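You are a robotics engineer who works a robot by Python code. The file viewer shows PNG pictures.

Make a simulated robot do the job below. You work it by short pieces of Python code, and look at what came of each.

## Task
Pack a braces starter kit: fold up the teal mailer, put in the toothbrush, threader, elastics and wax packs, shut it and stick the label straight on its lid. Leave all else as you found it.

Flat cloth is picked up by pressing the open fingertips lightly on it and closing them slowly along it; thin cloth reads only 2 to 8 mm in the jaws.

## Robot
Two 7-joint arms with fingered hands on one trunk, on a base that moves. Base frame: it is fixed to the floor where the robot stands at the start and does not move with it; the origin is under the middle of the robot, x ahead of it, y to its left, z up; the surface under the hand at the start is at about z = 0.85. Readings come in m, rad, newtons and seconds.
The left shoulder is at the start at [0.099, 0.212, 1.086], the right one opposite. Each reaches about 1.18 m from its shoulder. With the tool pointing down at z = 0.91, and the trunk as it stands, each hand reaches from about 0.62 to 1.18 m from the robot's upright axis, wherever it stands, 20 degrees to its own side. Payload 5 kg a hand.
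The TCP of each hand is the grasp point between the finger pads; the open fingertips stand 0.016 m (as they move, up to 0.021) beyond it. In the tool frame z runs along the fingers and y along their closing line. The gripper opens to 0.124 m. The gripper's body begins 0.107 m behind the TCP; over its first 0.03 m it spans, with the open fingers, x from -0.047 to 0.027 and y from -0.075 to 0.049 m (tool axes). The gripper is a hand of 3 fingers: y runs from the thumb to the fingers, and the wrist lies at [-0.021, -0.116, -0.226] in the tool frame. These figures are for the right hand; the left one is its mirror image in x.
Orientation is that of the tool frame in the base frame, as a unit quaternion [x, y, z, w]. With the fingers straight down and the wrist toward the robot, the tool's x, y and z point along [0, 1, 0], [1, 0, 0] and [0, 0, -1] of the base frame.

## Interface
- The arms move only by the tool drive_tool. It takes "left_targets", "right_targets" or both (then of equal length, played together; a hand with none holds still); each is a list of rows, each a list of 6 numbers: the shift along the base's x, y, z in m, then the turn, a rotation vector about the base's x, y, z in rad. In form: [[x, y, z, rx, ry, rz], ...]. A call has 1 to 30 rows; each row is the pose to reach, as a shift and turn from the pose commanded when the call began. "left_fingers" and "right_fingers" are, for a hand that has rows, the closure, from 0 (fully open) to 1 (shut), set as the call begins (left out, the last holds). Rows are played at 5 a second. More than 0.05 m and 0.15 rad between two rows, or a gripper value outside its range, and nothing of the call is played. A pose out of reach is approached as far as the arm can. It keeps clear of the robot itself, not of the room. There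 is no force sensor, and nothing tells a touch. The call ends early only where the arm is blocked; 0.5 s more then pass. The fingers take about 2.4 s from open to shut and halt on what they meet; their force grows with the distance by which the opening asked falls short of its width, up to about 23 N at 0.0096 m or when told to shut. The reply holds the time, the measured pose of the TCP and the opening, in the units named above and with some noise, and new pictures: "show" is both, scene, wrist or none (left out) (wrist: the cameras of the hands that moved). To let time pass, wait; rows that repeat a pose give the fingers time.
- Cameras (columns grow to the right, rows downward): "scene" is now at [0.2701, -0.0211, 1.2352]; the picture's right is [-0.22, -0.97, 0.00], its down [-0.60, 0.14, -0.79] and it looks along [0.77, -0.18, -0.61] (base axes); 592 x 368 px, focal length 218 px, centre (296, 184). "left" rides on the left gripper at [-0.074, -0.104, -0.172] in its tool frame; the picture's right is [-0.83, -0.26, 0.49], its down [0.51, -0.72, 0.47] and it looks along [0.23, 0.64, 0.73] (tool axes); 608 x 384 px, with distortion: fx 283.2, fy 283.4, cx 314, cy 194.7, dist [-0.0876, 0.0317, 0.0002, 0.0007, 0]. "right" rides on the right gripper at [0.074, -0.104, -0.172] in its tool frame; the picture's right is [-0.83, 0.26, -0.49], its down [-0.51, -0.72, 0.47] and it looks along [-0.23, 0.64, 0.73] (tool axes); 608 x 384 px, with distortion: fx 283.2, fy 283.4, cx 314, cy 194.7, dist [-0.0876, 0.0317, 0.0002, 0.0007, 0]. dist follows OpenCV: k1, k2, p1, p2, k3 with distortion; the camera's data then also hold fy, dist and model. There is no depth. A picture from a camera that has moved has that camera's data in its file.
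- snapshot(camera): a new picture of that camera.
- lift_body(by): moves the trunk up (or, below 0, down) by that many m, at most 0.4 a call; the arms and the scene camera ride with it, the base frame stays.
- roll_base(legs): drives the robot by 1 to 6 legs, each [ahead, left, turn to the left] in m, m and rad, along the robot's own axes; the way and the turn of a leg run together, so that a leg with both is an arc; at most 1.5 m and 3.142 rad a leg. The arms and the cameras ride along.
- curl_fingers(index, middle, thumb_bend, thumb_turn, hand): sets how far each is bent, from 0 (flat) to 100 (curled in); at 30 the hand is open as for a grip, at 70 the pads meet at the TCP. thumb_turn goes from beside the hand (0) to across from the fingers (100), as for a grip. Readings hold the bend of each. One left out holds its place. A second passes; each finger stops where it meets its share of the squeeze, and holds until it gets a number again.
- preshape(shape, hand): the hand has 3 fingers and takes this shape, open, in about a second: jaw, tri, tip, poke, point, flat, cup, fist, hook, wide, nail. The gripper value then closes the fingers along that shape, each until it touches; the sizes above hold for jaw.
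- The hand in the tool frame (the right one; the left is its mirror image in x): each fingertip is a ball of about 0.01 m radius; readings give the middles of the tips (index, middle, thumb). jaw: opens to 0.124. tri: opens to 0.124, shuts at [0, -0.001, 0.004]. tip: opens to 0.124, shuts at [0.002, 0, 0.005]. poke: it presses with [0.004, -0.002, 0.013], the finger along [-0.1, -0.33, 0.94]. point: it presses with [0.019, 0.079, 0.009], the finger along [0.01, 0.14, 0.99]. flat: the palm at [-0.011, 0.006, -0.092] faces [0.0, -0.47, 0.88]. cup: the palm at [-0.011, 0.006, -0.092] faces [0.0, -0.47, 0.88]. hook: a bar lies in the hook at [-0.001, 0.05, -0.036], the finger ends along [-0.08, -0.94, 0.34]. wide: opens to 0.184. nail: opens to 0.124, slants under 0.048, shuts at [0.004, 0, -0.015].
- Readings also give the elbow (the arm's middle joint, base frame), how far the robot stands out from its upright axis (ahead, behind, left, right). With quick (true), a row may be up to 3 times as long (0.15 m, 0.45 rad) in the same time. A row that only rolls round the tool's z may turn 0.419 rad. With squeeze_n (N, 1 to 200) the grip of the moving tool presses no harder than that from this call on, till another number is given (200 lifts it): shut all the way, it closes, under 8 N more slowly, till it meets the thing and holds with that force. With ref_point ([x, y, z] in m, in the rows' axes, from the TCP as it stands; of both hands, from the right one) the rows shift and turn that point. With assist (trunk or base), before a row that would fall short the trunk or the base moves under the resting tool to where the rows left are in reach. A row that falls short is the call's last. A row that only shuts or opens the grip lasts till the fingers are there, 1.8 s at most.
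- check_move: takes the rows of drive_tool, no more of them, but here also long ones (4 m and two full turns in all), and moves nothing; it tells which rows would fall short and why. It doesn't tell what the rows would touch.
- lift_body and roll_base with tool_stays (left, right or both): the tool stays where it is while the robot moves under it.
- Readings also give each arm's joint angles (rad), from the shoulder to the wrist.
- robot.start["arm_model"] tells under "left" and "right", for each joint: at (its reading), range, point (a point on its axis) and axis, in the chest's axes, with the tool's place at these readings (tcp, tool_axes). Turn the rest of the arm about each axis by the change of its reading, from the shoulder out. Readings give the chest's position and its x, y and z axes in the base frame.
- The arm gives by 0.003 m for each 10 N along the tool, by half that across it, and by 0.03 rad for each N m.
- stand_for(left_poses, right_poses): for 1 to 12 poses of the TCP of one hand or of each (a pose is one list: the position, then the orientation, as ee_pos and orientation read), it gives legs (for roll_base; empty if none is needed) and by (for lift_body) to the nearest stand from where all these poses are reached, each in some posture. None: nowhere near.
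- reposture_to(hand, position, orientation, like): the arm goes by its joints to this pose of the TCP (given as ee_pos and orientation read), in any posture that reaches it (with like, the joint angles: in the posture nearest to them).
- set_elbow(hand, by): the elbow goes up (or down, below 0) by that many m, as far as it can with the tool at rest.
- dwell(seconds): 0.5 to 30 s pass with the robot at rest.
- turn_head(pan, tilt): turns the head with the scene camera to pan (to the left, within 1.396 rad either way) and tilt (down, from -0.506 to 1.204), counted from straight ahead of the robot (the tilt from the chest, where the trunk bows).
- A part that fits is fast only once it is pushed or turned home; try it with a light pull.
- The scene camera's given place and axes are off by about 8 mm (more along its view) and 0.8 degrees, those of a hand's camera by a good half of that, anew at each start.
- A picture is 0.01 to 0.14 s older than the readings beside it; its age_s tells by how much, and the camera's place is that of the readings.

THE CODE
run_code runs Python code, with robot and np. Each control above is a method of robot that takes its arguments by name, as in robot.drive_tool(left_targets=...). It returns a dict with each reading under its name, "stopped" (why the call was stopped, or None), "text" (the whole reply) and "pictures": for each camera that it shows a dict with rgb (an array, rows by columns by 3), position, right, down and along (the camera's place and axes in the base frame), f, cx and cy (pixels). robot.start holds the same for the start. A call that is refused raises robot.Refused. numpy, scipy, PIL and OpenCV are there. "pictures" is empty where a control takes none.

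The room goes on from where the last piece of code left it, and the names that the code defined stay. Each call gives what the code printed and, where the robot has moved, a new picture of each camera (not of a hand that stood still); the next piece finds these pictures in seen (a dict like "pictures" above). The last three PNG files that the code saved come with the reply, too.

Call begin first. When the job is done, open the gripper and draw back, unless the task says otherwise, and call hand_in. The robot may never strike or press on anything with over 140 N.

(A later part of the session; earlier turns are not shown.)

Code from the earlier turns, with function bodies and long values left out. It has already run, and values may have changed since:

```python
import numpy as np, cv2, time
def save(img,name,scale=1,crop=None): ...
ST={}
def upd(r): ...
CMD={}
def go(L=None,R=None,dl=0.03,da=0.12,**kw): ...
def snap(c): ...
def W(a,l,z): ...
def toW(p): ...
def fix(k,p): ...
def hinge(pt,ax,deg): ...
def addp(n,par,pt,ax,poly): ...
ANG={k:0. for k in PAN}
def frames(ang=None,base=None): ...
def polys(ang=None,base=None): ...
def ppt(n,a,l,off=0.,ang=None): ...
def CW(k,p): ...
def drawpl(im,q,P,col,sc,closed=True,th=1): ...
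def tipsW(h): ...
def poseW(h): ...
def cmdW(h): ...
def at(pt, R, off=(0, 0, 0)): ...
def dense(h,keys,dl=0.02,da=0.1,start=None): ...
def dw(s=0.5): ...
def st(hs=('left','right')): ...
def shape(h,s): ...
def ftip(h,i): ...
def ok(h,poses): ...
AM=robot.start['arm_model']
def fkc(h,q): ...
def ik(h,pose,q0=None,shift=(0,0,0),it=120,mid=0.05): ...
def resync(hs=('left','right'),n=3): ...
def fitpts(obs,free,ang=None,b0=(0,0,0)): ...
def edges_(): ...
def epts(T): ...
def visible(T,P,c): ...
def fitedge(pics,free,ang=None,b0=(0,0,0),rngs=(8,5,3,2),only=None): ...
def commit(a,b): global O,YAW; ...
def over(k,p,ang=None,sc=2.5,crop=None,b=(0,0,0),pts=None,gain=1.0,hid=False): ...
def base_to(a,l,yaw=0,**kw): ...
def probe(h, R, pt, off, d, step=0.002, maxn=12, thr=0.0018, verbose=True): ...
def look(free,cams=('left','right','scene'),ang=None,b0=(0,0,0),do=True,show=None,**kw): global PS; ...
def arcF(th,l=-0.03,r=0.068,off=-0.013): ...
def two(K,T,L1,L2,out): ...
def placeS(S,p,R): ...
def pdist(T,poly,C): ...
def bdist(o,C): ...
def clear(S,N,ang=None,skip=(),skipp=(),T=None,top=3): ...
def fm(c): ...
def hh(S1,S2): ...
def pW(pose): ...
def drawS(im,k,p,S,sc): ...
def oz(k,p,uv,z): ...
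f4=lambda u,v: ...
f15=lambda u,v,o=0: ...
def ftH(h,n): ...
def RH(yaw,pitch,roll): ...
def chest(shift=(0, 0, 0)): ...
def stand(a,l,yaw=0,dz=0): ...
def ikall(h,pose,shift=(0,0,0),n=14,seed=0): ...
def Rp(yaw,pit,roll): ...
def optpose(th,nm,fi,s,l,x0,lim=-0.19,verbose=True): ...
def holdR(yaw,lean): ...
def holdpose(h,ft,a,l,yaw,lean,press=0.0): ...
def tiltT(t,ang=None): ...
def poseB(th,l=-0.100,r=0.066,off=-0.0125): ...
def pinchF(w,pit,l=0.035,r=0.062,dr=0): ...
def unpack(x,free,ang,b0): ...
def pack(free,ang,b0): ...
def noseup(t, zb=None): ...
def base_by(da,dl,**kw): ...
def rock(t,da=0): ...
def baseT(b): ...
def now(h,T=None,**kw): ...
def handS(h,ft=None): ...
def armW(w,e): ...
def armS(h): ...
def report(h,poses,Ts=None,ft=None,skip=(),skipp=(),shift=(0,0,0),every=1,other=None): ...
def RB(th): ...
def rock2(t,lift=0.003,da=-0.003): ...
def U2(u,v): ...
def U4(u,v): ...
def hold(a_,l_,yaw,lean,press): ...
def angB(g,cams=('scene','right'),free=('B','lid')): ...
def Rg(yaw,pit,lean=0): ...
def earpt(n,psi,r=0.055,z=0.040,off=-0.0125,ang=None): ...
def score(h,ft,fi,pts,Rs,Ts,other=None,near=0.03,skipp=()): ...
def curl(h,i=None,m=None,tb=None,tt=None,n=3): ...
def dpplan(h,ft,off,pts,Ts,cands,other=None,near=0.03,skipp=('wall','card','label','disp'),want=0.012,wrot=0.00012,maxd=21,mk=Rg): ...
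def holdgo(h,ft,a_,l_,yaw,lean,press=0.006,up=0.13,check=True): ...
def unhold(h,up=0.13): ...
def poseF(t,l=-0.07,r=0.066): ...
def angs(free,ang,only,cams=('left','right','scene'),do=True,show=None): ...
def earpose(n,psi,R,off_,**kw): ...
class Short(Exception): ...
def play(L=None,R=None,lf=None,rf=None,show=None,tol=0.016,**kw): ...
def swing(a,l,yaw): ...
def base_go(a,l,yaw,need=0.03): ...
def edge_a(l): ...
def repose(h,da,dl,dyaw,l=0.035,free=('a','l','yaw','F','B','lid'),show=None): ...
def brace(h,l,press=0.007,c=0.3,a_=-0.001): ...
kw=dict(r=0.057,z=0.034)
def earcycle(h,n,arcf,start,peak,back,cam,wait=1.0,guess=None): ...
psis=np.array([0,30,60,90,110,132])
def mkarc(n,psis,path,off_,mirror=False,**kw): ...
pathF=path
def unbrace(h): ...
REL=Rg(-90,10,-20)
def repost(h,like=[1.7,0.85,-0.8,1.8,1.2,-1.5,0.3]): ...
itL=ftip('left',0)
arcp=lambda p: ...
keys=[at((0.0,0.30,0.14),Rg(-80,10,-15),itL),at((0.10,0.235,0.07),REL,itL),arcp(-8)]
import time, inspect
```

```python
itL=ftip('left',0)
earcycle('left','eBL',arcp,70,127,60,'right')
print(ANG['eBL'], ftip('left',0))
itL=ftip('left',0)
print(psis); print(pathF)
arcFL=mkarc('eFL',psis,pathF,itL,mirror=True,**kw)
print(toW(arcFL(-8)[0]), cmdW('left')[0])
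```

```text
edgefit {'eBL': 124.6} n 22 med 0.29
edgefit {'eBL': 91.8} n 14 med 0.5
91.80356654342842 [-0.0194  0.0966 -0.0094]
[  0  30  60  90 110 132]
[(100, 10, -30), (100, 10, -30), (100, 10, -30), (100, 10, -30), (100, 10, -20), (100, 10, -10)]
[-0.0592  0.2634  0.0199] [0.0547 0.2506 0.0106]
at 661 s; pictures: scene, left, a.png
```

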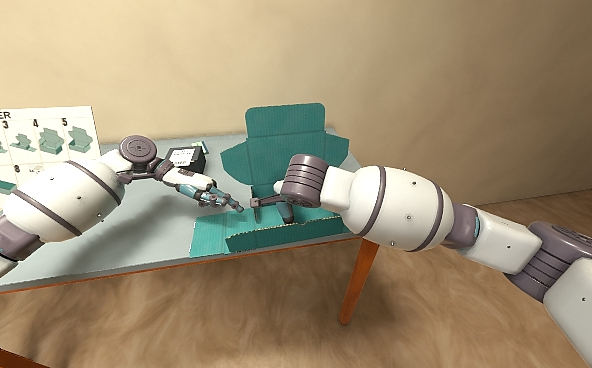

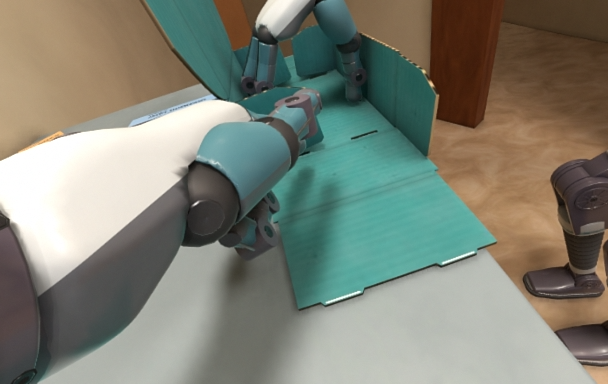

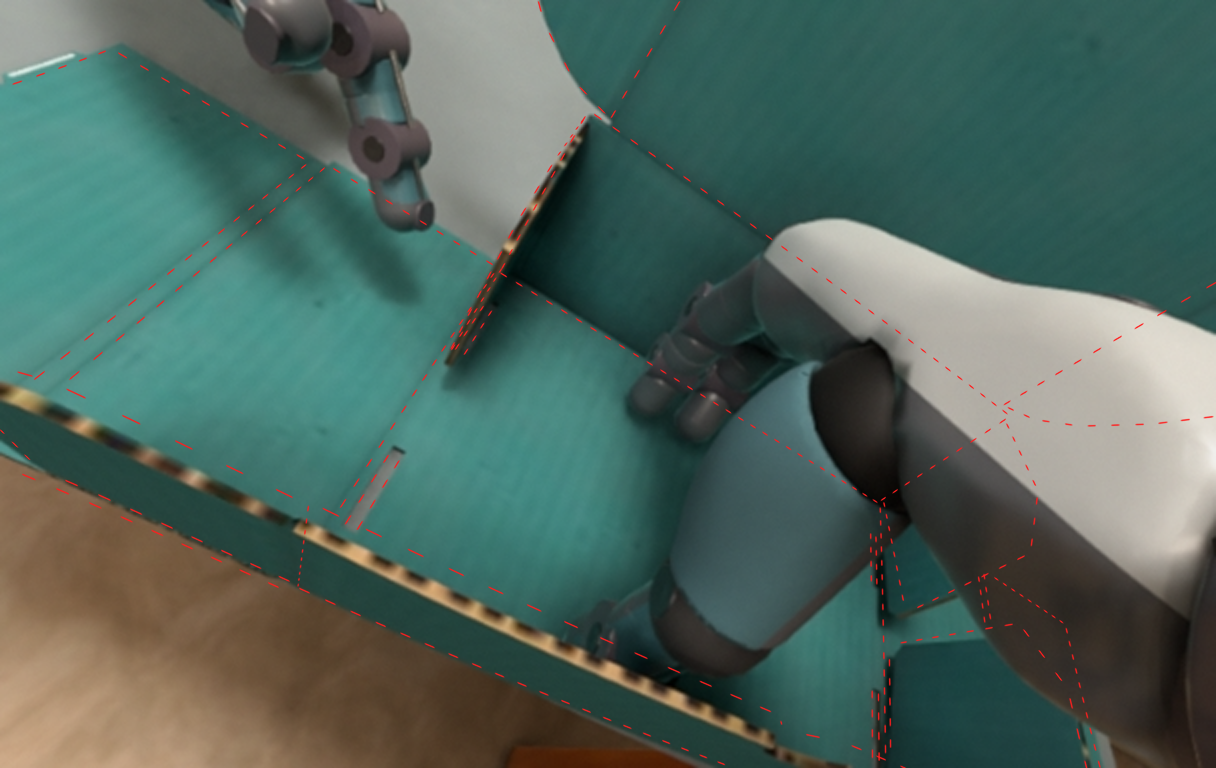

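```python
go(L=at((0.03,0.21,0.07),REL,itL))
curl('left',i=12,m=100)
itL=ftip('left',0); print(itL)
look(['F','B','lid','eBL'],cams=('left','right'))
arcFL=mkarc('eFL',psis,pathF,itL,mirror=True,**kw)
RF=pW(arcFL(-8))[1]
keys=[at((0.02,0.22,0.08),REL,itL),at((-0.06,0.25,0.11),RF,itL),at((-0.105,0.225,0.07),RF,itL),arcFL(-8)]
oth=np.vstack([placeS(handS('right')[0],*poseW('right')),armS('right')])
report('left',dense('left',keys,dl=0.03),other=oth,every=2)
ps=[0,30,60,90,110,130]
report('left',[arcFL(p) for p in ps],Ts=[frames({'eFL':p}) for p in ps],skip=('idxT',),other=oth)
print(ok('left',keys+[arcFL(p) for p in ps]))
```

```text
[-0.0133  0.1006 -0.0129]
edgefit {'F': 86.4, 'B': 85.7, 'lid': -4.3, 'eBL': 92.1} n 514 med 0.48
O [ 0.6323 -0.2358  0.85  ] YAW -9.2 {'F': 86.4, 'B': 85.7, 'lid': -4.3, 'eBL': 92.1, 'eFR': 90.5, 'eBR': 93.3, 'dR': 1.0}
0 ik 0.000 mg 0.57 [ 1.1  1.1 -0.6  1.7  2.1 -1.4 -0.9] IL/idxT:67 spL/idxT:67 SL/idxT:68 hh 163
2 ik 0.000 mg 0.71 [ 1.   1.2 -0.5  1.8  2.1 -1.3 -1. ] IL/idxT:75 spL/idxT:77 SL/idxT:78 hh 165
4 ik 0.000 mg 0.57 [ 0.9  1.4 -0.4  1.9  2.1 -1.1 -1.1] eFL/idxT:70 IL/idxT:83 spL/idxT:85 hh 159
6 ik 0.000 mg 0.45 [ 0.7  1.6 -0.4  2.1  2.2 -0.8 -1.3] eFL/idxT:64 IL/idxT:89 table/idxT:92 hh 152
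8 ik 0.000 mg 0.34 [ 0.8  1.8 -0.6  2.2  2.4 -0.5 -1.6] eFL/idxT:63 IL/idxT:94 table/idxT:97 hh 148
10 ik 0.000 mg 0.25 [ 0.9  1.8 -0.7  2.3  2.5 -0.3 -1.8] eFL/idxT:48 IL/idxT:83 table/idxT:87 hh 143
12 ik 0.000 mg 0.18 [ 0.8  1.8 -0.7  2.3  2.4 -0.2 -1.8] eFL/idxT:31 IL/idxT:63 SL/idxT:64 hh 144
14 ik 0.000 mg 0.19 [ 0.4  1.8 -0.4  2.3  2.1 -0.2 -1.5] eFL/idxT:10 SL/idxT:38 spL/idxT:42 hh 139
15 ik 0.000 mg 0.19 [ 0.1  1.8 -0.1  2.3  2.  -0.1 -1.4] eFL/idxT:8 SL/idxT:27 table/idxT:37 hh 127
0 ik 0.000 mg 0.21 [ 0.6  1.6 -0.5  2.3  1.7 -0.3 -1.1] eFL/idx:3 SL/idx:31 spL/idx:37 hh 127
1 ik 0.000 mg 0.28 [ 0.6  1.5 -0.4  2.2  1.7 -0.4 -1.1] eFL/idx:7 SL/idx:30 table/idx:33 hh 123
2 ik 0.000 mg 0.33 [ 0.7  1.4 -0.4  2.2  1.6 -0.6 -1.1] eFL/idx:9 SL/idx:32 table/idx:35 hh 109
3 ik 0.000 mg 0.35 [ 0.8  1.3 -0.5  2.2  1.5 -0.7 -1. ] eFL/idx:9 eBL/idx:28 SL/idx:33 hh 87
4 ik 0.000 mg 0.43 [ 0.9  1.1 -0.5  2.1  1.6 -0.9 -1. ] eFL/idx:8 eBL/idx:18 F/thbT:28 hh 68
5 ik 0.000 mg 0.50 [ 1.   1.1 -0.6  2.   1.6 -1.1 -0.9] eFL/idx:7 F/thbT:11 eBL/idx:23 hh 48
every row is in reach
at 666 s; pictures: scene, left
```

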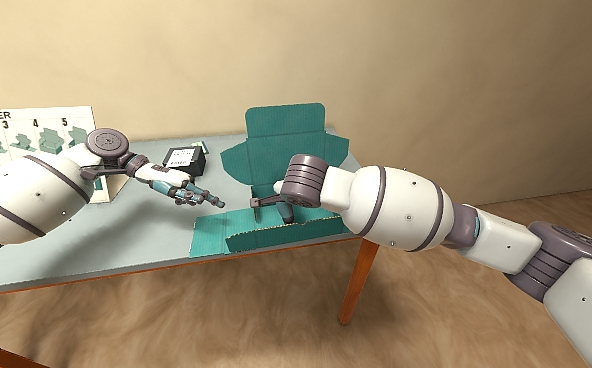

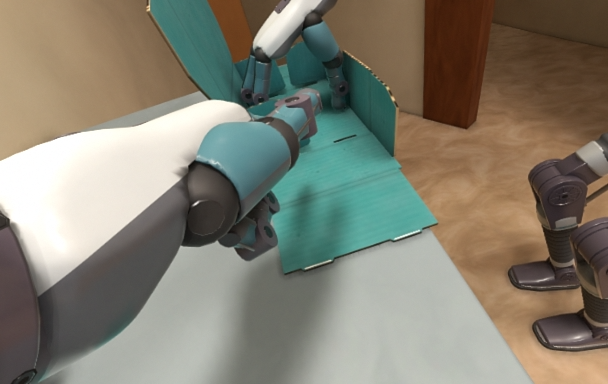

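```python
for k in keys:
    play(L=dense('left',[k],dl=0.025)); print(ST['left_joint angles'], toW(ST['left_elbow']).round(2))
play(L=[arcFL(p) for p in range(0,71,7)]); st(['left'])
save(over('right',snap('right'),{'eFL':70},sc=2),'b.png')
```

```text
[1.147, 1.134, -0.569, 1.658, 2.075, -1.449, -0.853] [-0.25  0.7   0.19]
[0.897, 1.808, -0.719, 2.224, 2.456, -0.4, -1.747] [-0.39  0.79  0.44]
[0.838, 1.812, -0.77, 2.328, 2.375, -0.257, -1.726] [-0.38  0.78  0.45]
[0.431, 1.613, -0.335, 2.316, 1.67, -0.304, -1.077] [-0.35  0.78  0.35]
left W [0.0043 0.243  0.0155] err mm [-1.6 -0.4 -1.1] rot [ 0.1 -0.  -0.3] gap 0.0524 bend [10.0, 100.0, 34.0, 18.0] 
   tips [[-0.0315, 0.1468, 0.0405], [-0.0141, 0.267, 0.0808], [-0.0792, 0.1931, 0.0506]] 
   q [0.691, 1.304, -0.382, 2.168, 1.578, -0.642, -1.07] elb [-0.33  0.76  0.22]
at 673 s; pictures: scene, left, b.png
```

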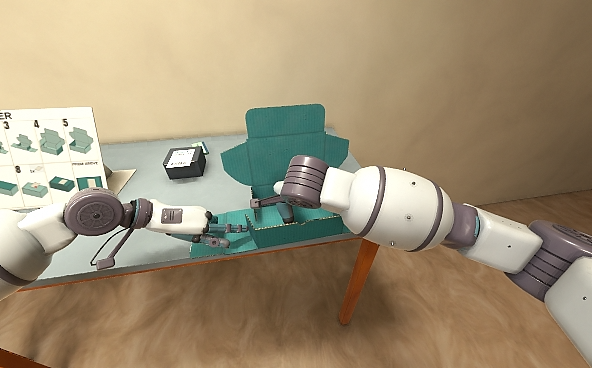

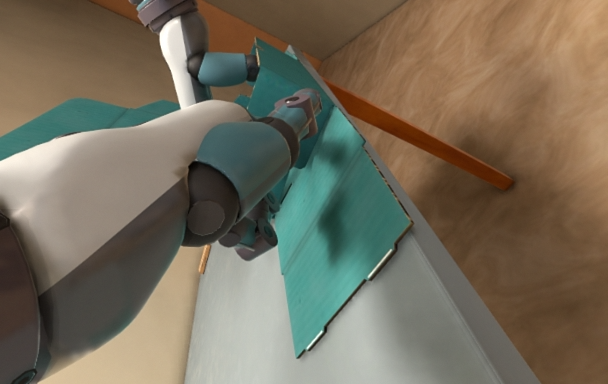

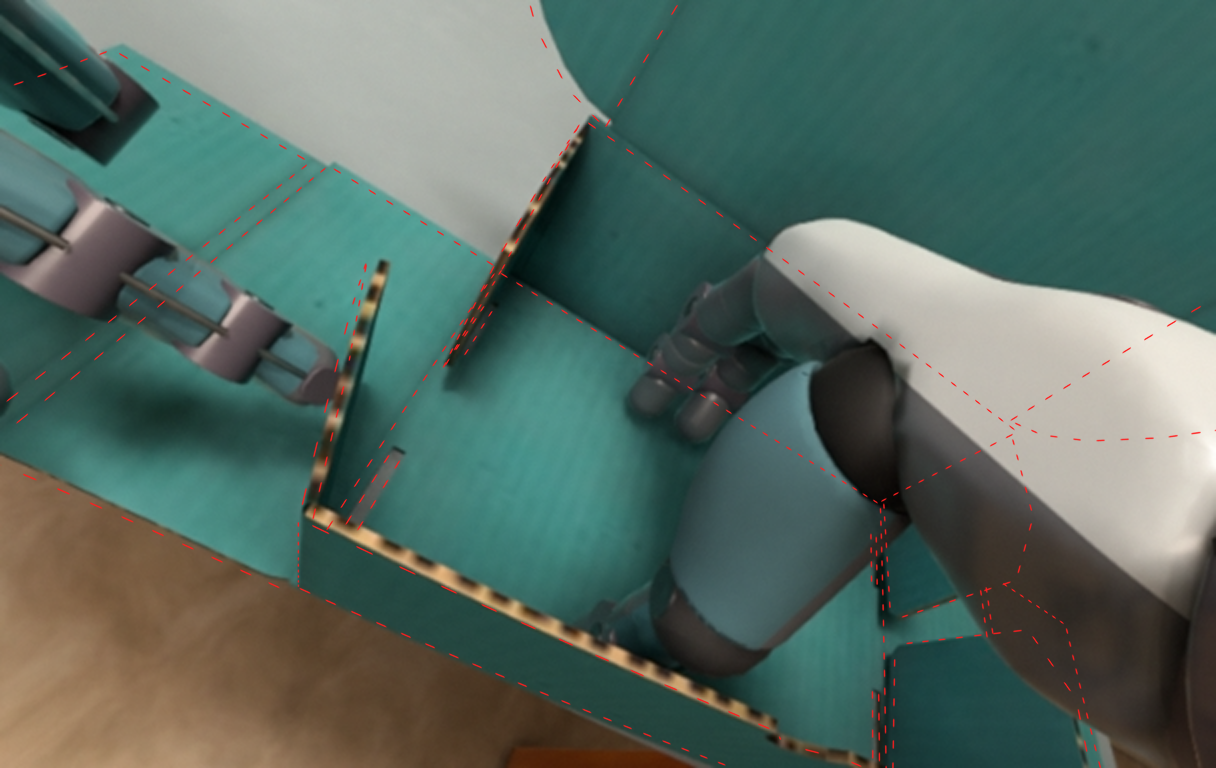

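```python
earcycle('left','eFL',arcFL,77,127,62,'right')
print(ANG['eFL'], ftip('left',0))
```

```text
edgefit {'eFL': 128.4} n 10 med 0.33
edgefit {'eFL': 94.2} n 14 med 0.29
94.22457988962242 [-0.0254  0.1092 -0.0198]
at 680 s; pictures: scene, left, a.png
```

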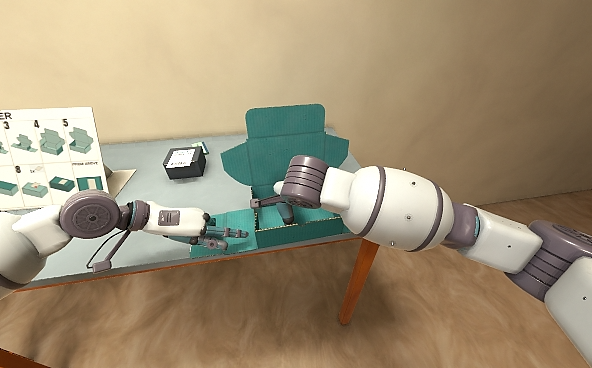

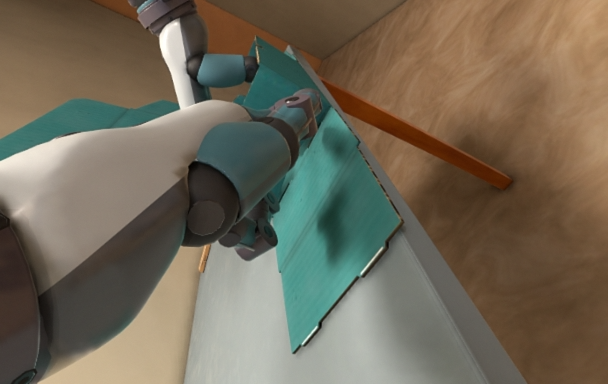

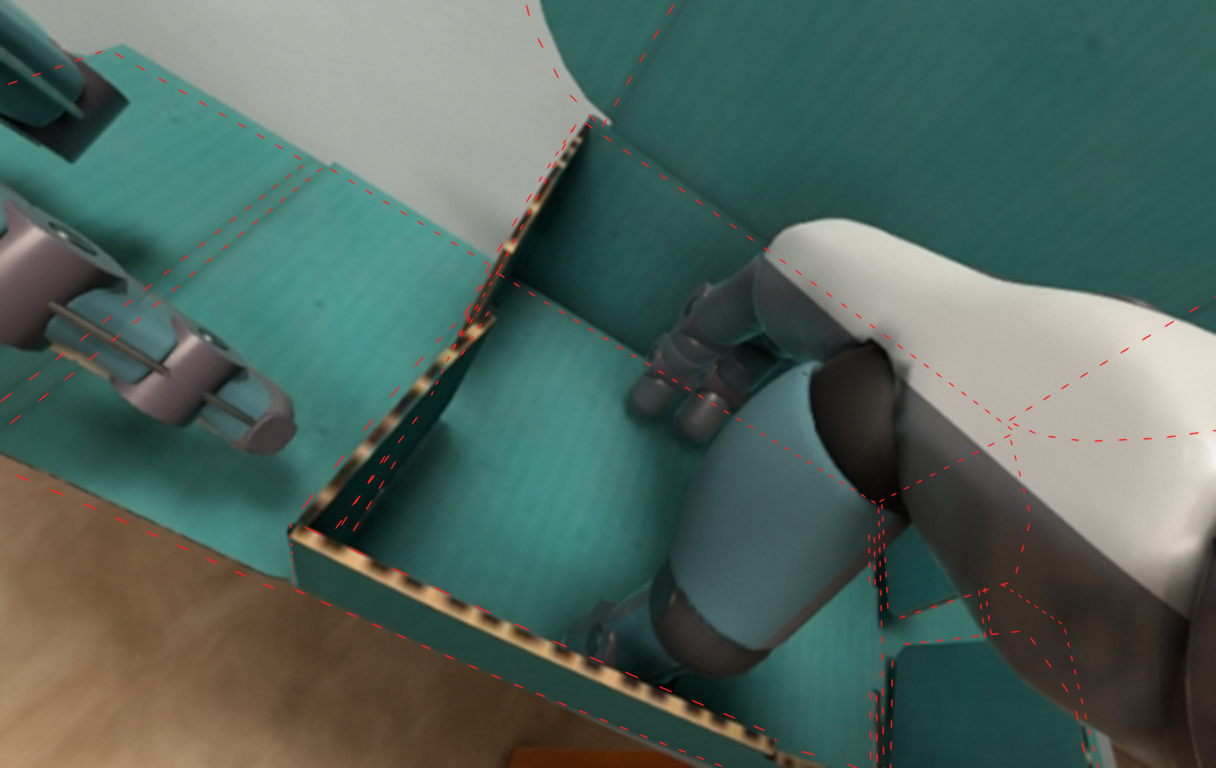

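```python
Rn=cmdW('left')[1]
go(L=at((-0.02,0.22,0.08),Rn,itL))
go(L=at((0.0,0.25,0.16),Rg(-70,5,-10),itL))
curl('left',i=12,m=100)
unbrace('right')
st()
look(['F','B','lid','eBL','eFL','eFR','eBR'])
print(edge_a(0.275),edge_a(-0.275))
print(Rg(0,0,0).as_matrix().round(2),Rg(90,0,0).as_matrix().round(2),Rg(0,30,0).as_matrix().round(2),Rg(0,0,30).as_matrix().round(2),Rg(90,30,20).as_matrix().round(2))
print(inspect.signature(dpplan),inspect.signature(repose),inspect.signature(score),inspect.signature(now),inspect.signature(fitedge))
```

```text
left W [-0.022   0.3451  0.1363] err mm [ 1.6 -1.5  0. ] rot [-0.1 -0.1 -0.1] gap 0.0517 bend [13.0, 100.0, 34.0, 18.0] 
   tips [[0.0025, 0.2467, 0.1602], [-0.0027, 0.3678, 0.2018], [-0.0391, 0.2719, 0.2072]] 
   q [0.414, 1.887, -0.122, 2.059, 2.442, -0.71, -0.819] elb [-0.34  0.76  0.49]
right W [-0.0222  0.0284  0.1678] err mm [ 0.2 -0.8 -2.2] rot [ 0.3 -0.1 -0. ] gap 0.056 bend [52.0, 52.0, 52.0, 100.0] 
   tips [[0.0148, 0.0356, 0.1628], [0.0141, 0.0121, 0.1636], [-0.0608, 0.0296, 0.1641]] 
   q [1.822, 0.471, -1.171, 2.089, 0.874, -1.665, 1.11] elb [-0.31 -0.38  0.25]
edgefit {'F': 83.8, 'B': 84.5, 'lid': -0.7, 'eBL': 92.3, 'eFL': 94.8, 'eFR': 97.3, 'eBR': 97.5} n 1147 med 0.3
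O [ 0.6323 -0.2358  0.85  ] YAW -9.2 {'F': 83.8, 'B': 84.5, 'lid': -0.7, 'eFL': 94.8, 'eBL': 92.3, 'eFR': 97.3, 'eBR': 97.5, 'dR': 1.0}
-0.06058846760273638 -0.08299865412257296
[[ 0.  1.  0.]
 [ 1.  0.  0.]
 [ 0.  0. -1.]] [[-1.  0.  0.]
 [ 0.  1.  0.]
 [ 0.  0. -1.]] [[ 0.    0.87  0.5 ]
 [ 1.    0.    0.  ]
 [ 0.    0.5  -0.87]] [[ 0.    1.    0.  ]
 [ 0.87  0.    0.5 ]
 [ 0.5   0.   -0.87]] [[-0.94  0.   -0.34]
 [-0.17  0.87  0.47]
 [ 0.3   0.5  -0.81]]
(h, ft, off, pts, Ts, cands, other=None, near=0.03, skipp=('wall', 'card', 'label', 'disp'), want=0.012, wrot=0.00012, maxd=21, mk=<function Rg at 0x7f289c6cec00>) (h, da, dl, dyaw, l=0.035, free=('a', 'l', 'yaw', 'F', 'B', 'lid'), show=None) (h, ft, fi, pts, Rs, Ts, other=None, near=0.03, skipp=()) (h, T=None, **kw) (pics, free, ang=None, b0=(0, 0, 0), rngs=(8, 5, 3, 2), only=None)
at 690 s; pictures: scene, right, left
```

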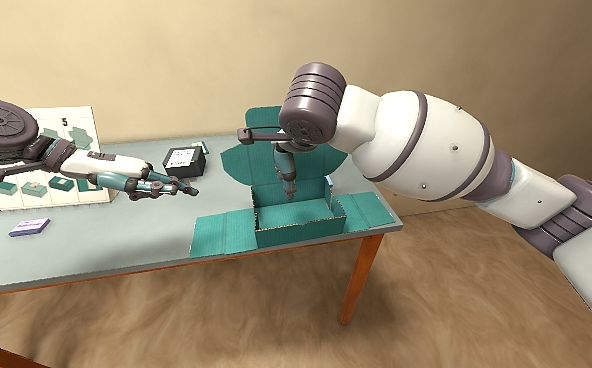

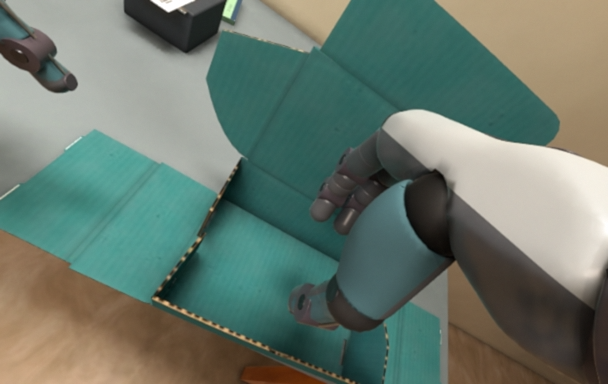

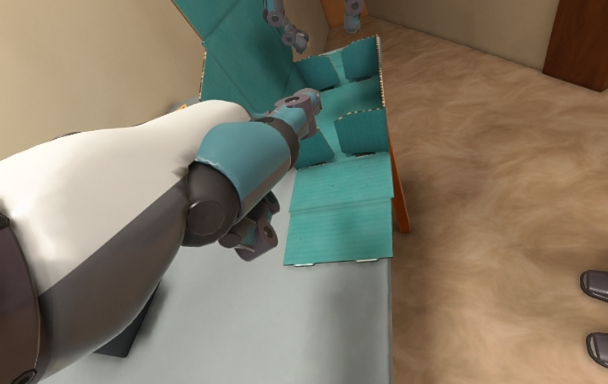

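```python
go(L=at((-0.02,0.33,0.16),Rg(-60,10,-10),itL))
repose('right',-0.018,0,0,l=-0.035)
st()
print(edge_a(0.275),edge_a(-0.275),edge_a(0))
```

```text
every row is in reach
edgefit {'a': -22.1, 'l': 0.1, 'yaw': -0.2, 'F': 84.5, 'B': 84.8, 'lid': -1.4} n 793 med 0.25
O [ 0.6105 -0.2322  0.85  ] YAW -9.36 {'F': 84.5, 'B': 84.8, 'lid': -1.4, 'eFL': 94.8, 'eBL': 92.3, 'eFR': 97.3, 'eBR': 97.5, 'dR': 1.0}
left W [-0.035   0.4191  0.1283] err mm [2.8 0.3 0.6] rot [-0.   0.1  0. ] gap 0.0517 bend [13.0, 100.0, 34.0, 18.0] 
   tips [[0.0055, 0.3287, 0.1607], [-0.0226, 0.4497, 0.1922], [-0.0417, 0.3495, 0.2045]] 
   q [0.923, 1.984, -0.75, 2.133, 2.67, -0.583, -1.056] elb [-0.41  0.78  0.51]
right W [-0.0797 -0.0355  0.1532] err mm [-1.4 -0.3 -1. ] rot [ 0.3  0.2 -0. ] gap 0.0441 bend [56.0, 56.0, 56.0, 100.0] 
   tips [[-0.0486, -0.0263, 0.1496], [-0.0477, -0.0507, 0.1501], [-0.1112, -0.0358, 0.1484]] 
   q [1.765, 0.696, -1.148, 2.332, 0.869, -1.623, 1.134] elb [-0.37 -0.45  0.24]
-0.03920673429429264 -0.06009330697791439 -0.04965002063610351
at 702 s; pictures: scene, right, left
```

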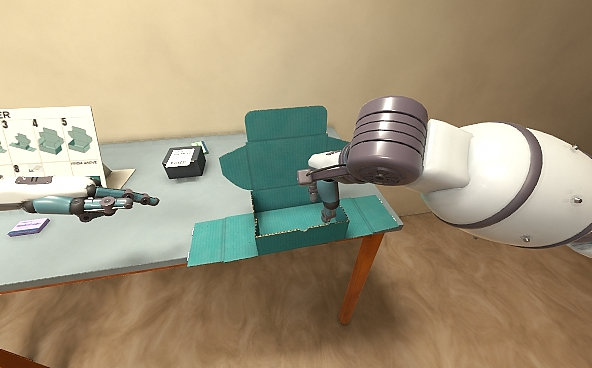

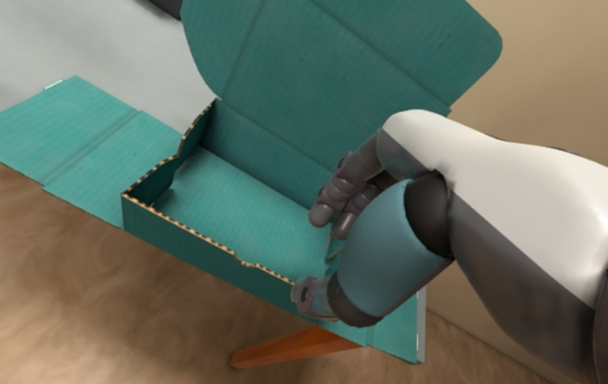

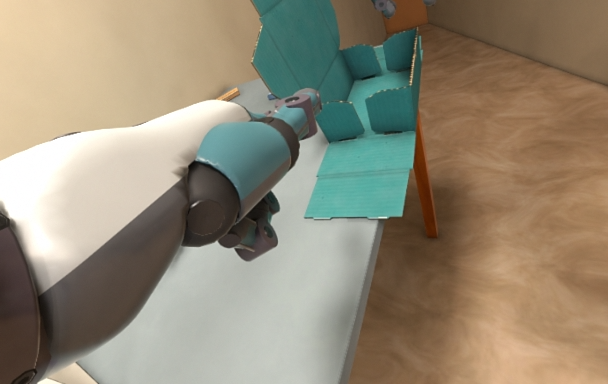

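```python
print({k:v for k,v in ST.items() if 'base' in k})
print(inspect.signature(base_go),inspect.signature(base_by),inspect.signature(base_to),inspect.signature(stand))
base_by(-0.11,0,tool_stays='both')
st()
print({k:v for k,v in ST.items() if 'base' in k})
def sideang(s,th,ph): return {'S'+s:th,'sp'+s:ph/2,'I'+s:ph/2}
def sidept(s,th,ph,a=0.,r=0.276,off=-0.0125): return ppt('I'+s,a,r if s=='L' else -r,off,sideang(s,th,ph))
seq=[(0,0,-0.057),(10,0,-0.057),(20,0,-0.05),(30,0,-0.04),(45,0,-0.02),(60,0,-0.01),(75,0,0),(90,0,0),(90,30,0),(90,60,0),(90,90,0),(90,120,0),(90,150,0),(90,180,0)]
pts=[sidept('L',t,p,a) for t,p,a in seq]; Ts=[frames(sideang('L',t,p)) for t,p,a in seq]
print(np.array(pts).round(3))
```

```text
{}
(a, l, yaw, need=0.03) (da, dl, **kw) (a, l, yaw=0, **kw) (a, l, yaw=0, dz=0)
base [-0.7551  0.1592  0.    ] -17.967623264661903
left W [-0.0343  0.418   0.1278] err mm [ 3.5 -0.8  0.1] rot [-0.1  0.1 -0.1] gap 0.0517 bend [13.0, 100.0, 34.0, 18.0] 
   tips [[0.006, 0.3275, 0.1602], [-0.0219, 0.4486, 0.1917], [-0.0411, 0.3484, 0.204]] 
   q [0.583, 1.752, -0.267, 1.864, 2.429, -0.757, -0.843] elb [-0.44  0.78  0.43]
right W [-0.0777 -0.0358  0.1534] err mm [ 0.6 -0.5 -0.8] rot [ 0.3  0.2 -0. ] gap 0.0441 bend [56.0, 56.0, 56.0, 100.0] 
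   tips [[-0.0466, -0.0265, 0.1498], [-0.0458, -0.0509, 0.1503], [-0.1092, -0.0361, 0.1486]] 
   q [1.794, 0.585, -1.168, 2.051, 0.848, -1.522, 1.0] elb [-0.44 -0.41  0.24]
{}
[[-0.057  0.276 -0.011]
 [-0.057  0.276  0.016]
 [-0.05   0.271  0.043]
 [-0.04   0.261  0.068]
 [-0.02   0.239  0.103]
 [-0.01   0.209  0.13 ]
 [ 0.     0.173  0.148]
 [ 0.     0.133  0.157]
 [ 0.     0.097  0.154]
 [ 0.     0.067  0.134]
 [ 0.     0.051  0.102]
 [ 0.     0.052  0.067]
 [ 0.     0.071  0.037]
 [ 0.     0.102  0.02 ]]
at 706 s; pictures: scene
```

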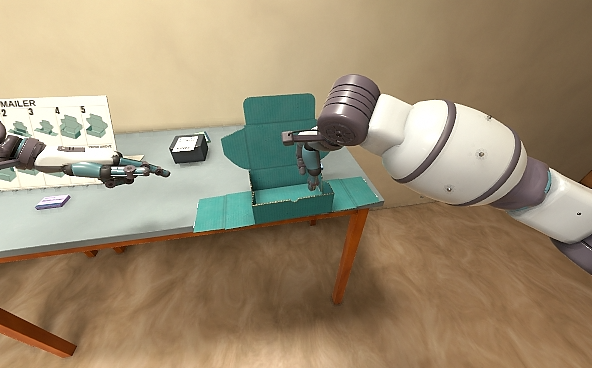

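```python
look(['a','l','yaw','F','B','lid'])
brace('right',-0.06,press=0.007,c=0.55,a_=0.004)
st(['right']); print(now('right'))
oth=np.vstack([placeS(handS('right')[0],*poseW('right')),armS('right')])
itL=ftip('left',0); ftL=np.array(ST['left_fingertips'])
cands=[(y,p,l) for y in range(0,-106,-15) for p in range(-10,71,10) for l in(-30,-15,0,15,30)]
t0=time.time()
res=dpplan('left',ftL,itL,pts[:12],Ts[:12],cands,other=oth)
print(res,time.time()-t0)
```

```text
edgefit {'a': -0.1, 'l': -0.1, 'yaw': 0.0, 'F': 85.6, 'B': 83.3, 'lid': 0.8} n 1261 med 0.33
O [ 0.6104 -0.2322  0.85  ] YAW -9.32 {'F': 85.6, 'B': 83.3, 'lid': 0.8, 'eFL': 94.8, 'eBL': 92.3, 'eFR': 97.3, 'eBR': 97.5, 'dR': 1.0}
every row is in reach
right W [ 0.006  -0.0629  0.0192] err mm [ 2.  -2.9  7.7] rot [0.3 0.  0.1] gap 0.0556 bend [52.0, 52.0, 52.0, 100.0] 
   tips [[0.0426, -0.0541, 0.0142], [0.0444, -0.0787, 0.0139], [-0.0324, -0.0636, 0.0147]] 
   q [1.674, 0.522, -1.244, 1.756, 0.756, -1.295, 0.862] elb [-0.43 -0.38  0.19]
right W [ 0.006  -0.0629  0.0192] err mm [ 2.  -2.9  7.7] rot [0.3 0.  0.1] gap 0.0556 bend [52.0, 52.0, 52.0, 100.0] 
   tips [[0.0426, -0.0541, 0.0142], [0.0444, -0.0787, 0.0139], [-0.0324, -0.0636, 0.0147]] 
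   q [1.674, 0.522, -1.244, 1.756, 0.756, -1.295, 0.862] elb [-0.43 -0.38  0.19]
right base/midT:0 B/mid:2 table/midT:3 lid/mid:13
None
([(-75, 60, 30), (-75, 60, 30), (-75, 50, 30), (-75, 40, 30), (-75, 30, 30), (-75, 20, 30), (-75, 10, 30), (-75, 0, 30), (-75, -10, 30), (-75, -10, 30), (-75, -10, 30), (-75, -10, 30)], [11, 14, 13, 12, 14, 15, 17, 19, 25, 29, 25, 12]) 3.0448663234710693
at 712 s; pictures: scene, right
```

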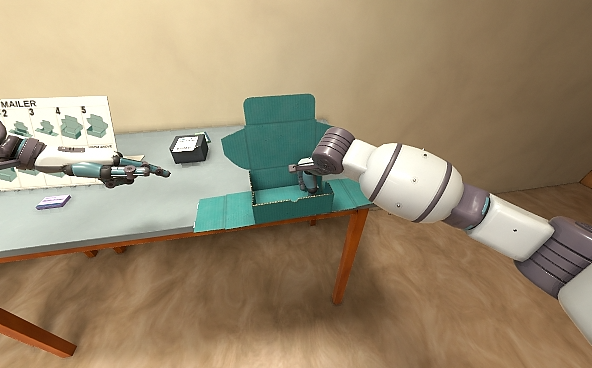

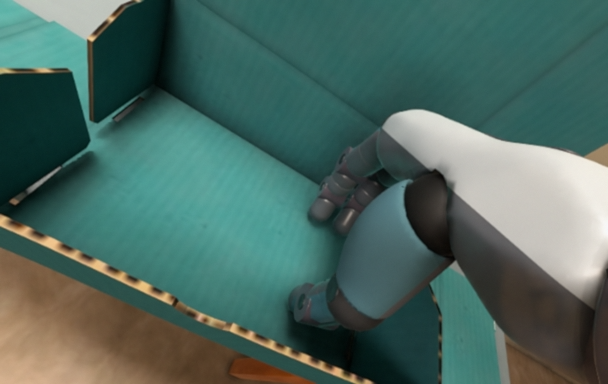

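```python
from scipy.interpolate import interp1d
SK=np.array([-12,0,10,20,30,45,60,75,90,120,150,180,210.])
SP=np.array([(-55,55,0),(-55,55,0),(-55,52,0),(-55,46,0),(-58,40,0),(-65,31,0),(-72,22,0),(-78,12,0),(-80,5,0),(-80,-5,0),(-80,-10,0),(-80,-12,0),(-80,-20,0)],float)
SA=np.array([-0.057,-0.057,-0.057,-0.054,-0.046,-0.032,-0.018,-0.008,0,0,0,0,0])
def sidepose(s,u,off_,r=0.276,SP=SP,SA=SA,da=0.):
    th=min(u,90); ph=max(u-90,0); y,p,l=interp1d(SK,SP,axis=0)(u)
    if s=='R': y,l=-y,-l
    return at(sidept(s,th,ph,float(np.interp(u,SK,SA))+da,r),Rg(y,p,l),off_)
def sideT(s,u): return frames(sideang(s,min(max(u,0),90),max(u-90,0)))
us=list(SK)
report('left',[sidepose('L',u,itL) for u in us],Ts=[sideT('L',u) for u in us],skip=('idxT',),other=oth)
R0=Rg(-55,55,0)
keys=[at((-0.08,0.36,0.14),Rg(-55,25,0),itL),at((-0.13,0.33,0.06),Rg(-55,45,0),itL),at((-0.12,0.30,-0.03),R0,itL),sidepose('L',-8,itL)]
report('left',dense('left',keys,dl=0.03),other=oth,every=2)
print(ok('left',keys+[sidepose('L',u,itL) for u in us[1:]]))
```

```text
0 ik 0.000 mg 0.35 [ 0.2  0.7  0.1  1.8  2.5 -0.6 -1.9] table/idx:18 IL/idx:33 spL/idx:71 hh 318
1 ik 0.000 mg 0.35 [ 0.1  0.7  0.2  1.8  2.5 -0.6 -1.8] IL/idx:1 table/idx:14 spL/idx:64 hh 309
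2 ik 0.000 mg 0.36 [ 0.1  0.8  0.2  1.9  2.5 -0.5 -1.7] IL/idx:2 table/idx:19 spL/idx:64 hh 293
3 ik 0.000 mg 0.37 [ 0.   1.   0.2  2.   2.5 -0.4 -1.6] IL/idx:3 table/mid:24 spL/idx:64 hh 275
4 ik 0.000 mg 0.36 [-0.   1.2  0.2  2.   2.5 -0.3 -1.5] IL/idx:3 table/mid:37 spL/idx:65 hh 256
5 ik 0.000 mg 0.35 [ 0.   1.5  0.2  2.   2.5 -0.4 -1.3] IL/idx:5 spL/idx:65 SL/idx:71 hh 226
6 ik 0.000 mg 0.35 [-0.3  1.7  0.5  2.   2.5 -0.5 -1.2] IL/idx:6 spL/idx:65 SL/idx:71 hh 194
7 ik 0.000 mg 0.40 [-0.3  1.9  0.5  1.9  2.5 -0.6 -1. ] IL/idx:7 spL/idx:65 SL/idx:71 hh 162
8 ik 0.000 mg 0.41 [-0.3  2.1  0.5  1.9  2.5 -0.6 -0.9] IL/idx:8 spL/idx:65 SL/idx:70 hh 130
9 ik 0.000 mg 0.35 [-0.3  2.2  0.6  1.8  2.3 -0.7 -0.7] IL/idx:11 spL/idx:62 dL/mid:68 hh 91
10 ik 0.000 mg 0.34 [-0.5  2.2  0.9  1.8  2.1 -0.8 -0.5] IL/idx:12 spL/idx:58 dL/palm:61 hh 64
11 ik 0.000 mg 0.33 [-0.6  2.2  1.   1.8  1.9 -0.9 -0.4] IL/idx:11 spL/mid:39 SL/mid:43 hh 63
12 ik 0.000 mg 0.31 [-0.8  2.3  1.2  1.8  1.8 -1.1 -0.3] IL/idx:8 spL/mid:13 SL/mid:17 hh 80
0 ik 0.000 mg 0.35 [ 0.9  1.8 -0.6  2.   2.5 -0.6 -1. ] table/idxT:145 IL/idxT:148 dL/idxT:176 hh 306
2 ik 0.000 mg 0.35 [ 1.5  1.9 -1.3  2.1  2.5 -0.4 -1.1] table/idxT:136 IL/idxT:143 spL/idxT:190 hh 315
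4 ik 0.000 mg 0.34 [ 2.1  1.9 -1.9  2.2  2.5 -0.4 -1.3] table/mid:125 IL/idxT:127 spL/idxT:177 hh 318
6 ik 0.000 mg 0.19 [ 2.5  2.  -2.4  2.2  2.6 -0.4 -1.5] IL/idxT:98 table/mid:106 spL/idxT:151 hh 314
8 ik 0.056 mg 0.02 [ 2.8  2.2 -2.5  2.1  2.6 -0.5 -1.7] IL/idxT:79 table/idxT:100 spL/idxT:132 hh 316
10 ik 0.158 mg 0.02 [ 2.9  2.3 -2.5  2.   2.6 -0.5 -1.8] IL/idxT:48 table/idxT:78 spL/idxT:105 hh 323
12 ik 0.206 mg 0.02 [ 2.9  2.4 -2.5  1.9  2.6 -0.6 -1.9] IL/idxT:47 table/idxT:71 spL/idxT:93 hh 337
14 ik 0.248 mg 0.02 [ 2.9  2.3 -2.5  1.9  2.7 -0.6 -2. ] IL/idxT:22 table/idxT:29 spL/idxT:67 hh 325
15 ik 0.271 mg 0.02 [ 2.9  2.3 -2.5  1.9  2.8 -0.5 -2.1] table/idxT:8 IL/idxT:22 spL/idxT:59 hh 320
left hand would fall short: row 2, 3, 4, 5, 6, 7, 8, 9 (row 2: joint 3, 5 at its end (1 is at the shoulder); short by 0.015 m and 0.035 rad; another posture of the arm reaches the last pose; with assist the robot looks for a place from which the rows are in reach)
left fingertips at the last pose, as now bent (base frame): [[0.622, -0.182, 0.918], [0.648, -0.096, 1.01], [0.584, -0.166, 0.971]]
at 712 s; pictures: scene
```

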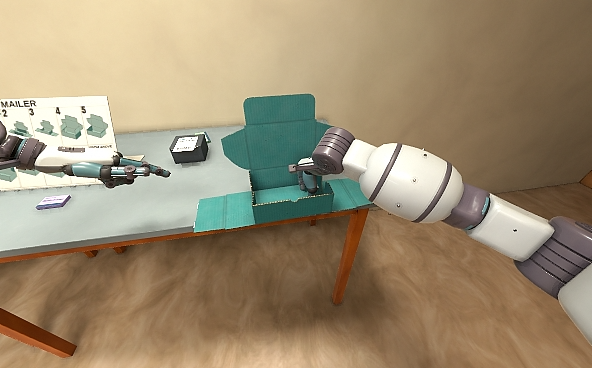

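```python
print(np.array(AM['left']['range']).T)
print(stand(-0.755,0.159,-18), stand(-0.8,0.3,-25))
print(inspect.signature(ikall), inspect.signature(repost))
import dis
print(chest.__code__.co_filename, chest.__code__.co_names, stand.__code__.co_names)
QN=np.array([1.7,0.85,-0.8,1.8,1.2,-1.5,0.3])
def pathq(h,poses,shift=(0,0,0),q=None):
    out=[];q=QN if q is None else q
    for ps in poses:
        q,e,mg,pts=ik(h,ps,q,shift); out.append((q,e,mg,pts))
    return out
PL=[sidepose('L',u,itL) for u in [180,150,120,90,75,60,45,30,20,10,-8]]
for sd in[(-0.755,0.159,-18),(-0.85,0.159,-18),(-0.85,0.3,-18),(-0.8,0.3,-30),(-0.8,0.4,-30),(-0.75,0.45,-40),(-0.85,0.45,-40),(-0.7,0.55,-50)]:
    sh=stand(*sd); o=pathq('left',PL,sh); r=pathq('right',[CMD['right']],sh)[0]
    print(sd,'L e %.3f mg %.2f'%(max(x[1] for x in o),min(x[2] for x in o)),o[0][0].round(1),o[3][0].round(1),o[-1][0].round(1),'R %.3f %.2f'%(r[1],r[2]),r[0].round(1))
```

```text
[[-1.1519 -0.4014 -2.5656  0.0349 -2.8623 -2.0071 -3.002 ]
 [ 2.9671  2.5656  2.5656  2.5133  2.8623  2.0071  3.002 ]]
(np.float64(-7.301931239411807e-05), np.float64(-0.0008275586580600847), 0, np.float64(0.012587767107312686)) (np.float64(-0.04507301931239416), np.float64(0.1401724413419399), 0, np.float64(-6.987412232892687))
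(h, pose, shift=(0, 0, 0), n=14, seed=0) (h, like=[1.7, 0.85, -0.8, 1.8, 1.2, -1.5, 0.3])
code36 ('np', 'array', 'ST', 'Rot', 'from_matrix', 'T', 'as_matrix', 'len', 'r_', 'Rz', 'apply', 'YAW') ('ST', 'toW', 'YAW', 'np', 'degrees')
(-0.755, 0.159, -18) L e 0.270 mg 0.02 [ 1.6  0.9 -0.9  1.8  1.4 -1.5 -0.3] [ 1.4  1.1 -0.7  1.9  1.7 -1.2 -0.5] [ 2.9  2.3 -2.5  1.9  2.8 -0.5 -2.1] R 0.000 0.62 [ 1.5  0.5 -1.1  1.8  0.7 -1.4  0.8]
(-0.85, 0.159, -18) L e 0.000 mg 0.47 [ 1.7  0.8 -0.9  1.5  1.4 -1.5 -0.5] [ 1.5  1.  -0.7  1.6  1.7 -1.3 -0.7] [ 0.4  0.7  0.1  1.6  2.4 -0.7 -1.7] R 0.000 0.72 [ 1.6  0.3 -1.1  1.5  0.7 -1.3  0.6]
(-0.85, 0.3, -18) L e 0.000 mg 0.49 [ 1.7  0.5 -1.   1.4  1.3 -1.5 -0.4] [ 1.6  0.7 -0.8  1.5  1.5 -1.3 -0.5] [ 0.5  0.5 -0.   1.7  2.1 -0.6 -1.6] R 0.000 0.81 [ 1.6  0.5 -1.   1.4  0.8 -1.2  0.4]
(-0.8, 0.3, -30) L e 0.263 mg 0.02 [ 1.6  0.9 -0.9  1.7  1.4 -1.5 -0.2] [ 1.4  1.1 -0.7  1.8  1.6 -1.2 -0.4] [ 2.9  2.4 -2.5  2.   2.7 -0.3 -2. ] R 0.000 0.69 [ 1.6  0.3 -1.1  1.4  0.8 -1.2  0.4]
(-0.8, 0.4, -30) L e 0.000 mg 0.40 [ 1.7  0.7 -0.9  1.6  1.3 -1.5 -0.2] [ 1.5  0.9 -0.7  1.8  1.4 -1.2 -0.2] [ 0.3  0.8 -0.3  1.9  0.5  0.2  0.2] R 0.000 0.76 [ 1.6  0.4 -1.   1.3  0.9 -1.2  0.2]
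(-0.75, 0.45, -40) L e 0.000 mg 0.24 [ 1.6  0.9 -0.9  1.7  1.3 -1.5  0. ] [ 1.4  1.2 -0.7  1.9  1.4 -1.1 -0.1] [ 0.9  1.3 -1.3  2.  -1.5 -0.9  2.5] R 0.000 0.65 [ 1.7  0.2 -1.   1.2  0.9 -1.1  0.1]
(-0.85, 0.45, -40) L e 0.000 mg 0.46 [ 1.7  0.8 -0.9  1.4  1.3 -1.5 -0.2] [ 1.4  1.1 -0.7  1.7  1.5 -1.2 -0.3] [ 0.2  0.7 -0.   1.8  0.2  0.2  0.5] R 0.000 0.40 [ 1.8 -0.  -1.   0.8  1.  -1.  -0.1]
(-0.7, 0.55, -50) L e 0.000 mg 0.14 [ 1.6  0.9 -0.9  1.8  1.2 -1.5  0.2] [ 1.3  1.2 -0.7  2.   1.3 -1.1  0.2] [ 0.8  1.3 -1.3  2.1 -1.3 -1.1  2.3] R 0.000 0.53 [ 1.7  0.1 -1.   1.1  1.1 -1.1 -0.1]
at 712 s; pictures: none, as the robot has not moved
```

```python
unbrace('right')
go(L=at((-0.04,0.33,0.2),Rg(-60,0,0),itL))
base_by(-0.095,0.14,tool_stays='both')
st()
print(pathq('left',[CMD['left']])[0][:3])
```

```text
base [-0.8437  0.2998  0.    ] -17.726108869541896
left W [-0.0733  0.4209  0.1868] err mm [ 6.8 -4.4 -0.4] rot [ 0.   0.  -0.1] gap 0.0518 bend [13.0, 100.0, 34.0, 18.0] 
   tips [[-0.0333, 0.3256, 0.1996], [-0.0656, 0.4356, 0.2568], [-0.0835, 0.3353, 0.2438]] 
   q [0.047, 2.22, 0.225, 1.89, 2.428, -0.517, -0.569] elb [-0.43  0.78  0.59]
right W [-0.016  -0.0617  0.1669] err mm [-0.  -1.7 -3.1] rot [0.2 0.3 0.2] gap 0.0562 bend [52.0, 52.0, 52.0, 100.0] 
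   tips [[0.0207, -0.0539, 0.1618], [0.0213, -0.0766, 0.1615], [-0.0549, -0.0613, 0.1629]] 
   q [1.864, 0.565, -1.114, 1.496, 1.025, -1.318, 0.527] elb [-0.52 -0.27  0.27]
(array([ 1.4621,  1.1911, -0.6465,  1.9067,  1.5488, -1.3063, -0.1409]), np.float64(5.0565419490702674e-05), np.float64(0.6065280184663628))
at 723 s; pictures: scene, right, left
```

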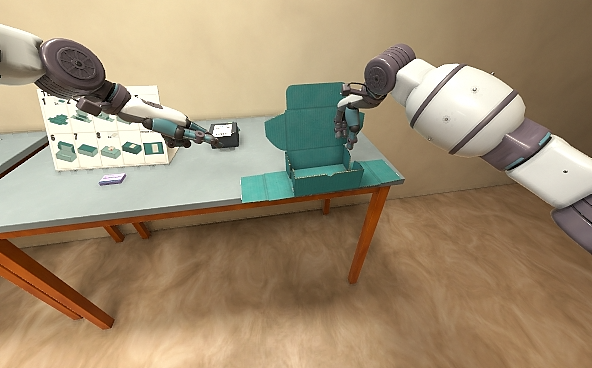

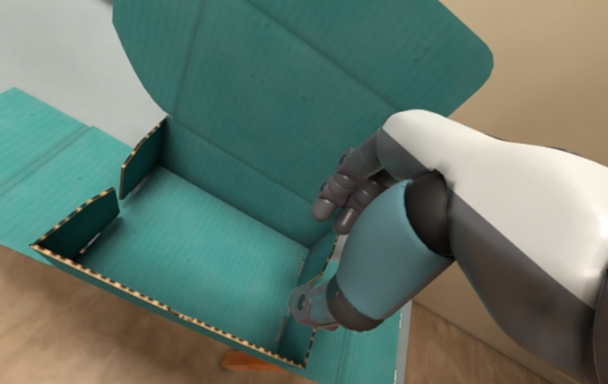

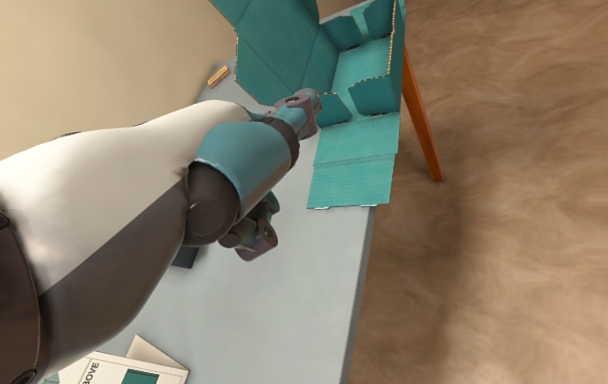

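```python
r=upd(robot.set_elbow(hand='left',by=-0.35)); print(r['text'][:200]); resync(); st(['left'])
look(['a','l','yaw','F','B','lid'])
print(edge_a(0.275))
```

```text
clock: 726.3
left_ee_pos: [0.6063, 0.195, 1.0369]
left_orientation: [0.984, 0.179, 0.0, 0.0]
left_finger_gap: 0.0518
left_shape: fingers
left_bend: [13.0, 100.0, 34.0, 18.0]
left_fingertips: [[-0.0129
left W [-0.0733  0.4209  0.1868] err mm [0. 0. 0.] rot [-0. -0. -0.] gap 0.0518 bend [13.0, 100.0, 34.0, 18.0] 
   tips [[-0.0333, 0.3256, 0.1996], [-0.0656, 0.4356, 0.2568], [-0.0835, 0.3353, 0.2438]] 
   q [-1.094, 1.847, 1.763, 1.888, 1.702, -1.075, -0.157] elb [-0.41  0.85  0.35]
edgefit {'a': 0.6, 'l': 0.2, 'yaw': -0.1, 'F': 84.5, 'B': 83.6, 'lid': 0.2} n 1297 med 0.32
O [ 0.611  -0.2321  0.85  ] YAW -9.4 {'F': 84.5, 'B': 83.6, 'lid': 0.2, 'eFL': 94.8, 'eBL': 92.3, 'eFR': 97.3, 'eBR': 97.5, 'dR': 1.0}
-0.039903770036477965
at 728 s; pictures: scene
```

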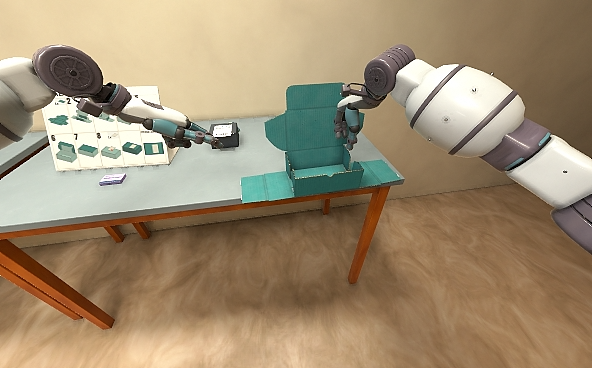

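```python
go(L=(W(-0.09,0.43,0.25),None))
q=pathq('left',[CMD['left']])[0][0]; print(q)
repost('left',like=[float(x) for x in q]); st(['left'])
```

```text
[ 1.5462  1.1833 -0.6211  1.9031  1.592  -1.4048 -0.1131]
None
left W [-0.0894  0.4305  0.2494] err mm [-0. -0.  0.] rot [-0. -0. -0.] gap 0.0518 bend [13.0, 100.0, 34.0, 18.0] 
   tips [[-0.0501, 0.3351, 0.2635], [-0.0819, 0.4452, 0.3194], [-0.0999, 0.3449, 0.3065]] 
   q [1.532, 1.171, -0.593, 1.901, 1.583, -1.419, -0.113] elb [-0.39  0.83  0.27]
left W [-0.0894  0.4305  0.2494] err mm [-0. -0.  0.] rot [-0. -0. -0.] gap 0.0518 bend [13.0, 100.0, 34.0, 18.0] 
   tips [[-0.0501, 0.3351, 0.2635], [-0.0819, 0.4452, 0.3194], [-0.0999, 0.3449, 0.3065]] 
   q [1.532, 1.171, -0.593, 1.901, 1.583, -1.419, -0.113] elb [-0.39  0.83  0.27]
at 740 s; pictures: scene, left
```

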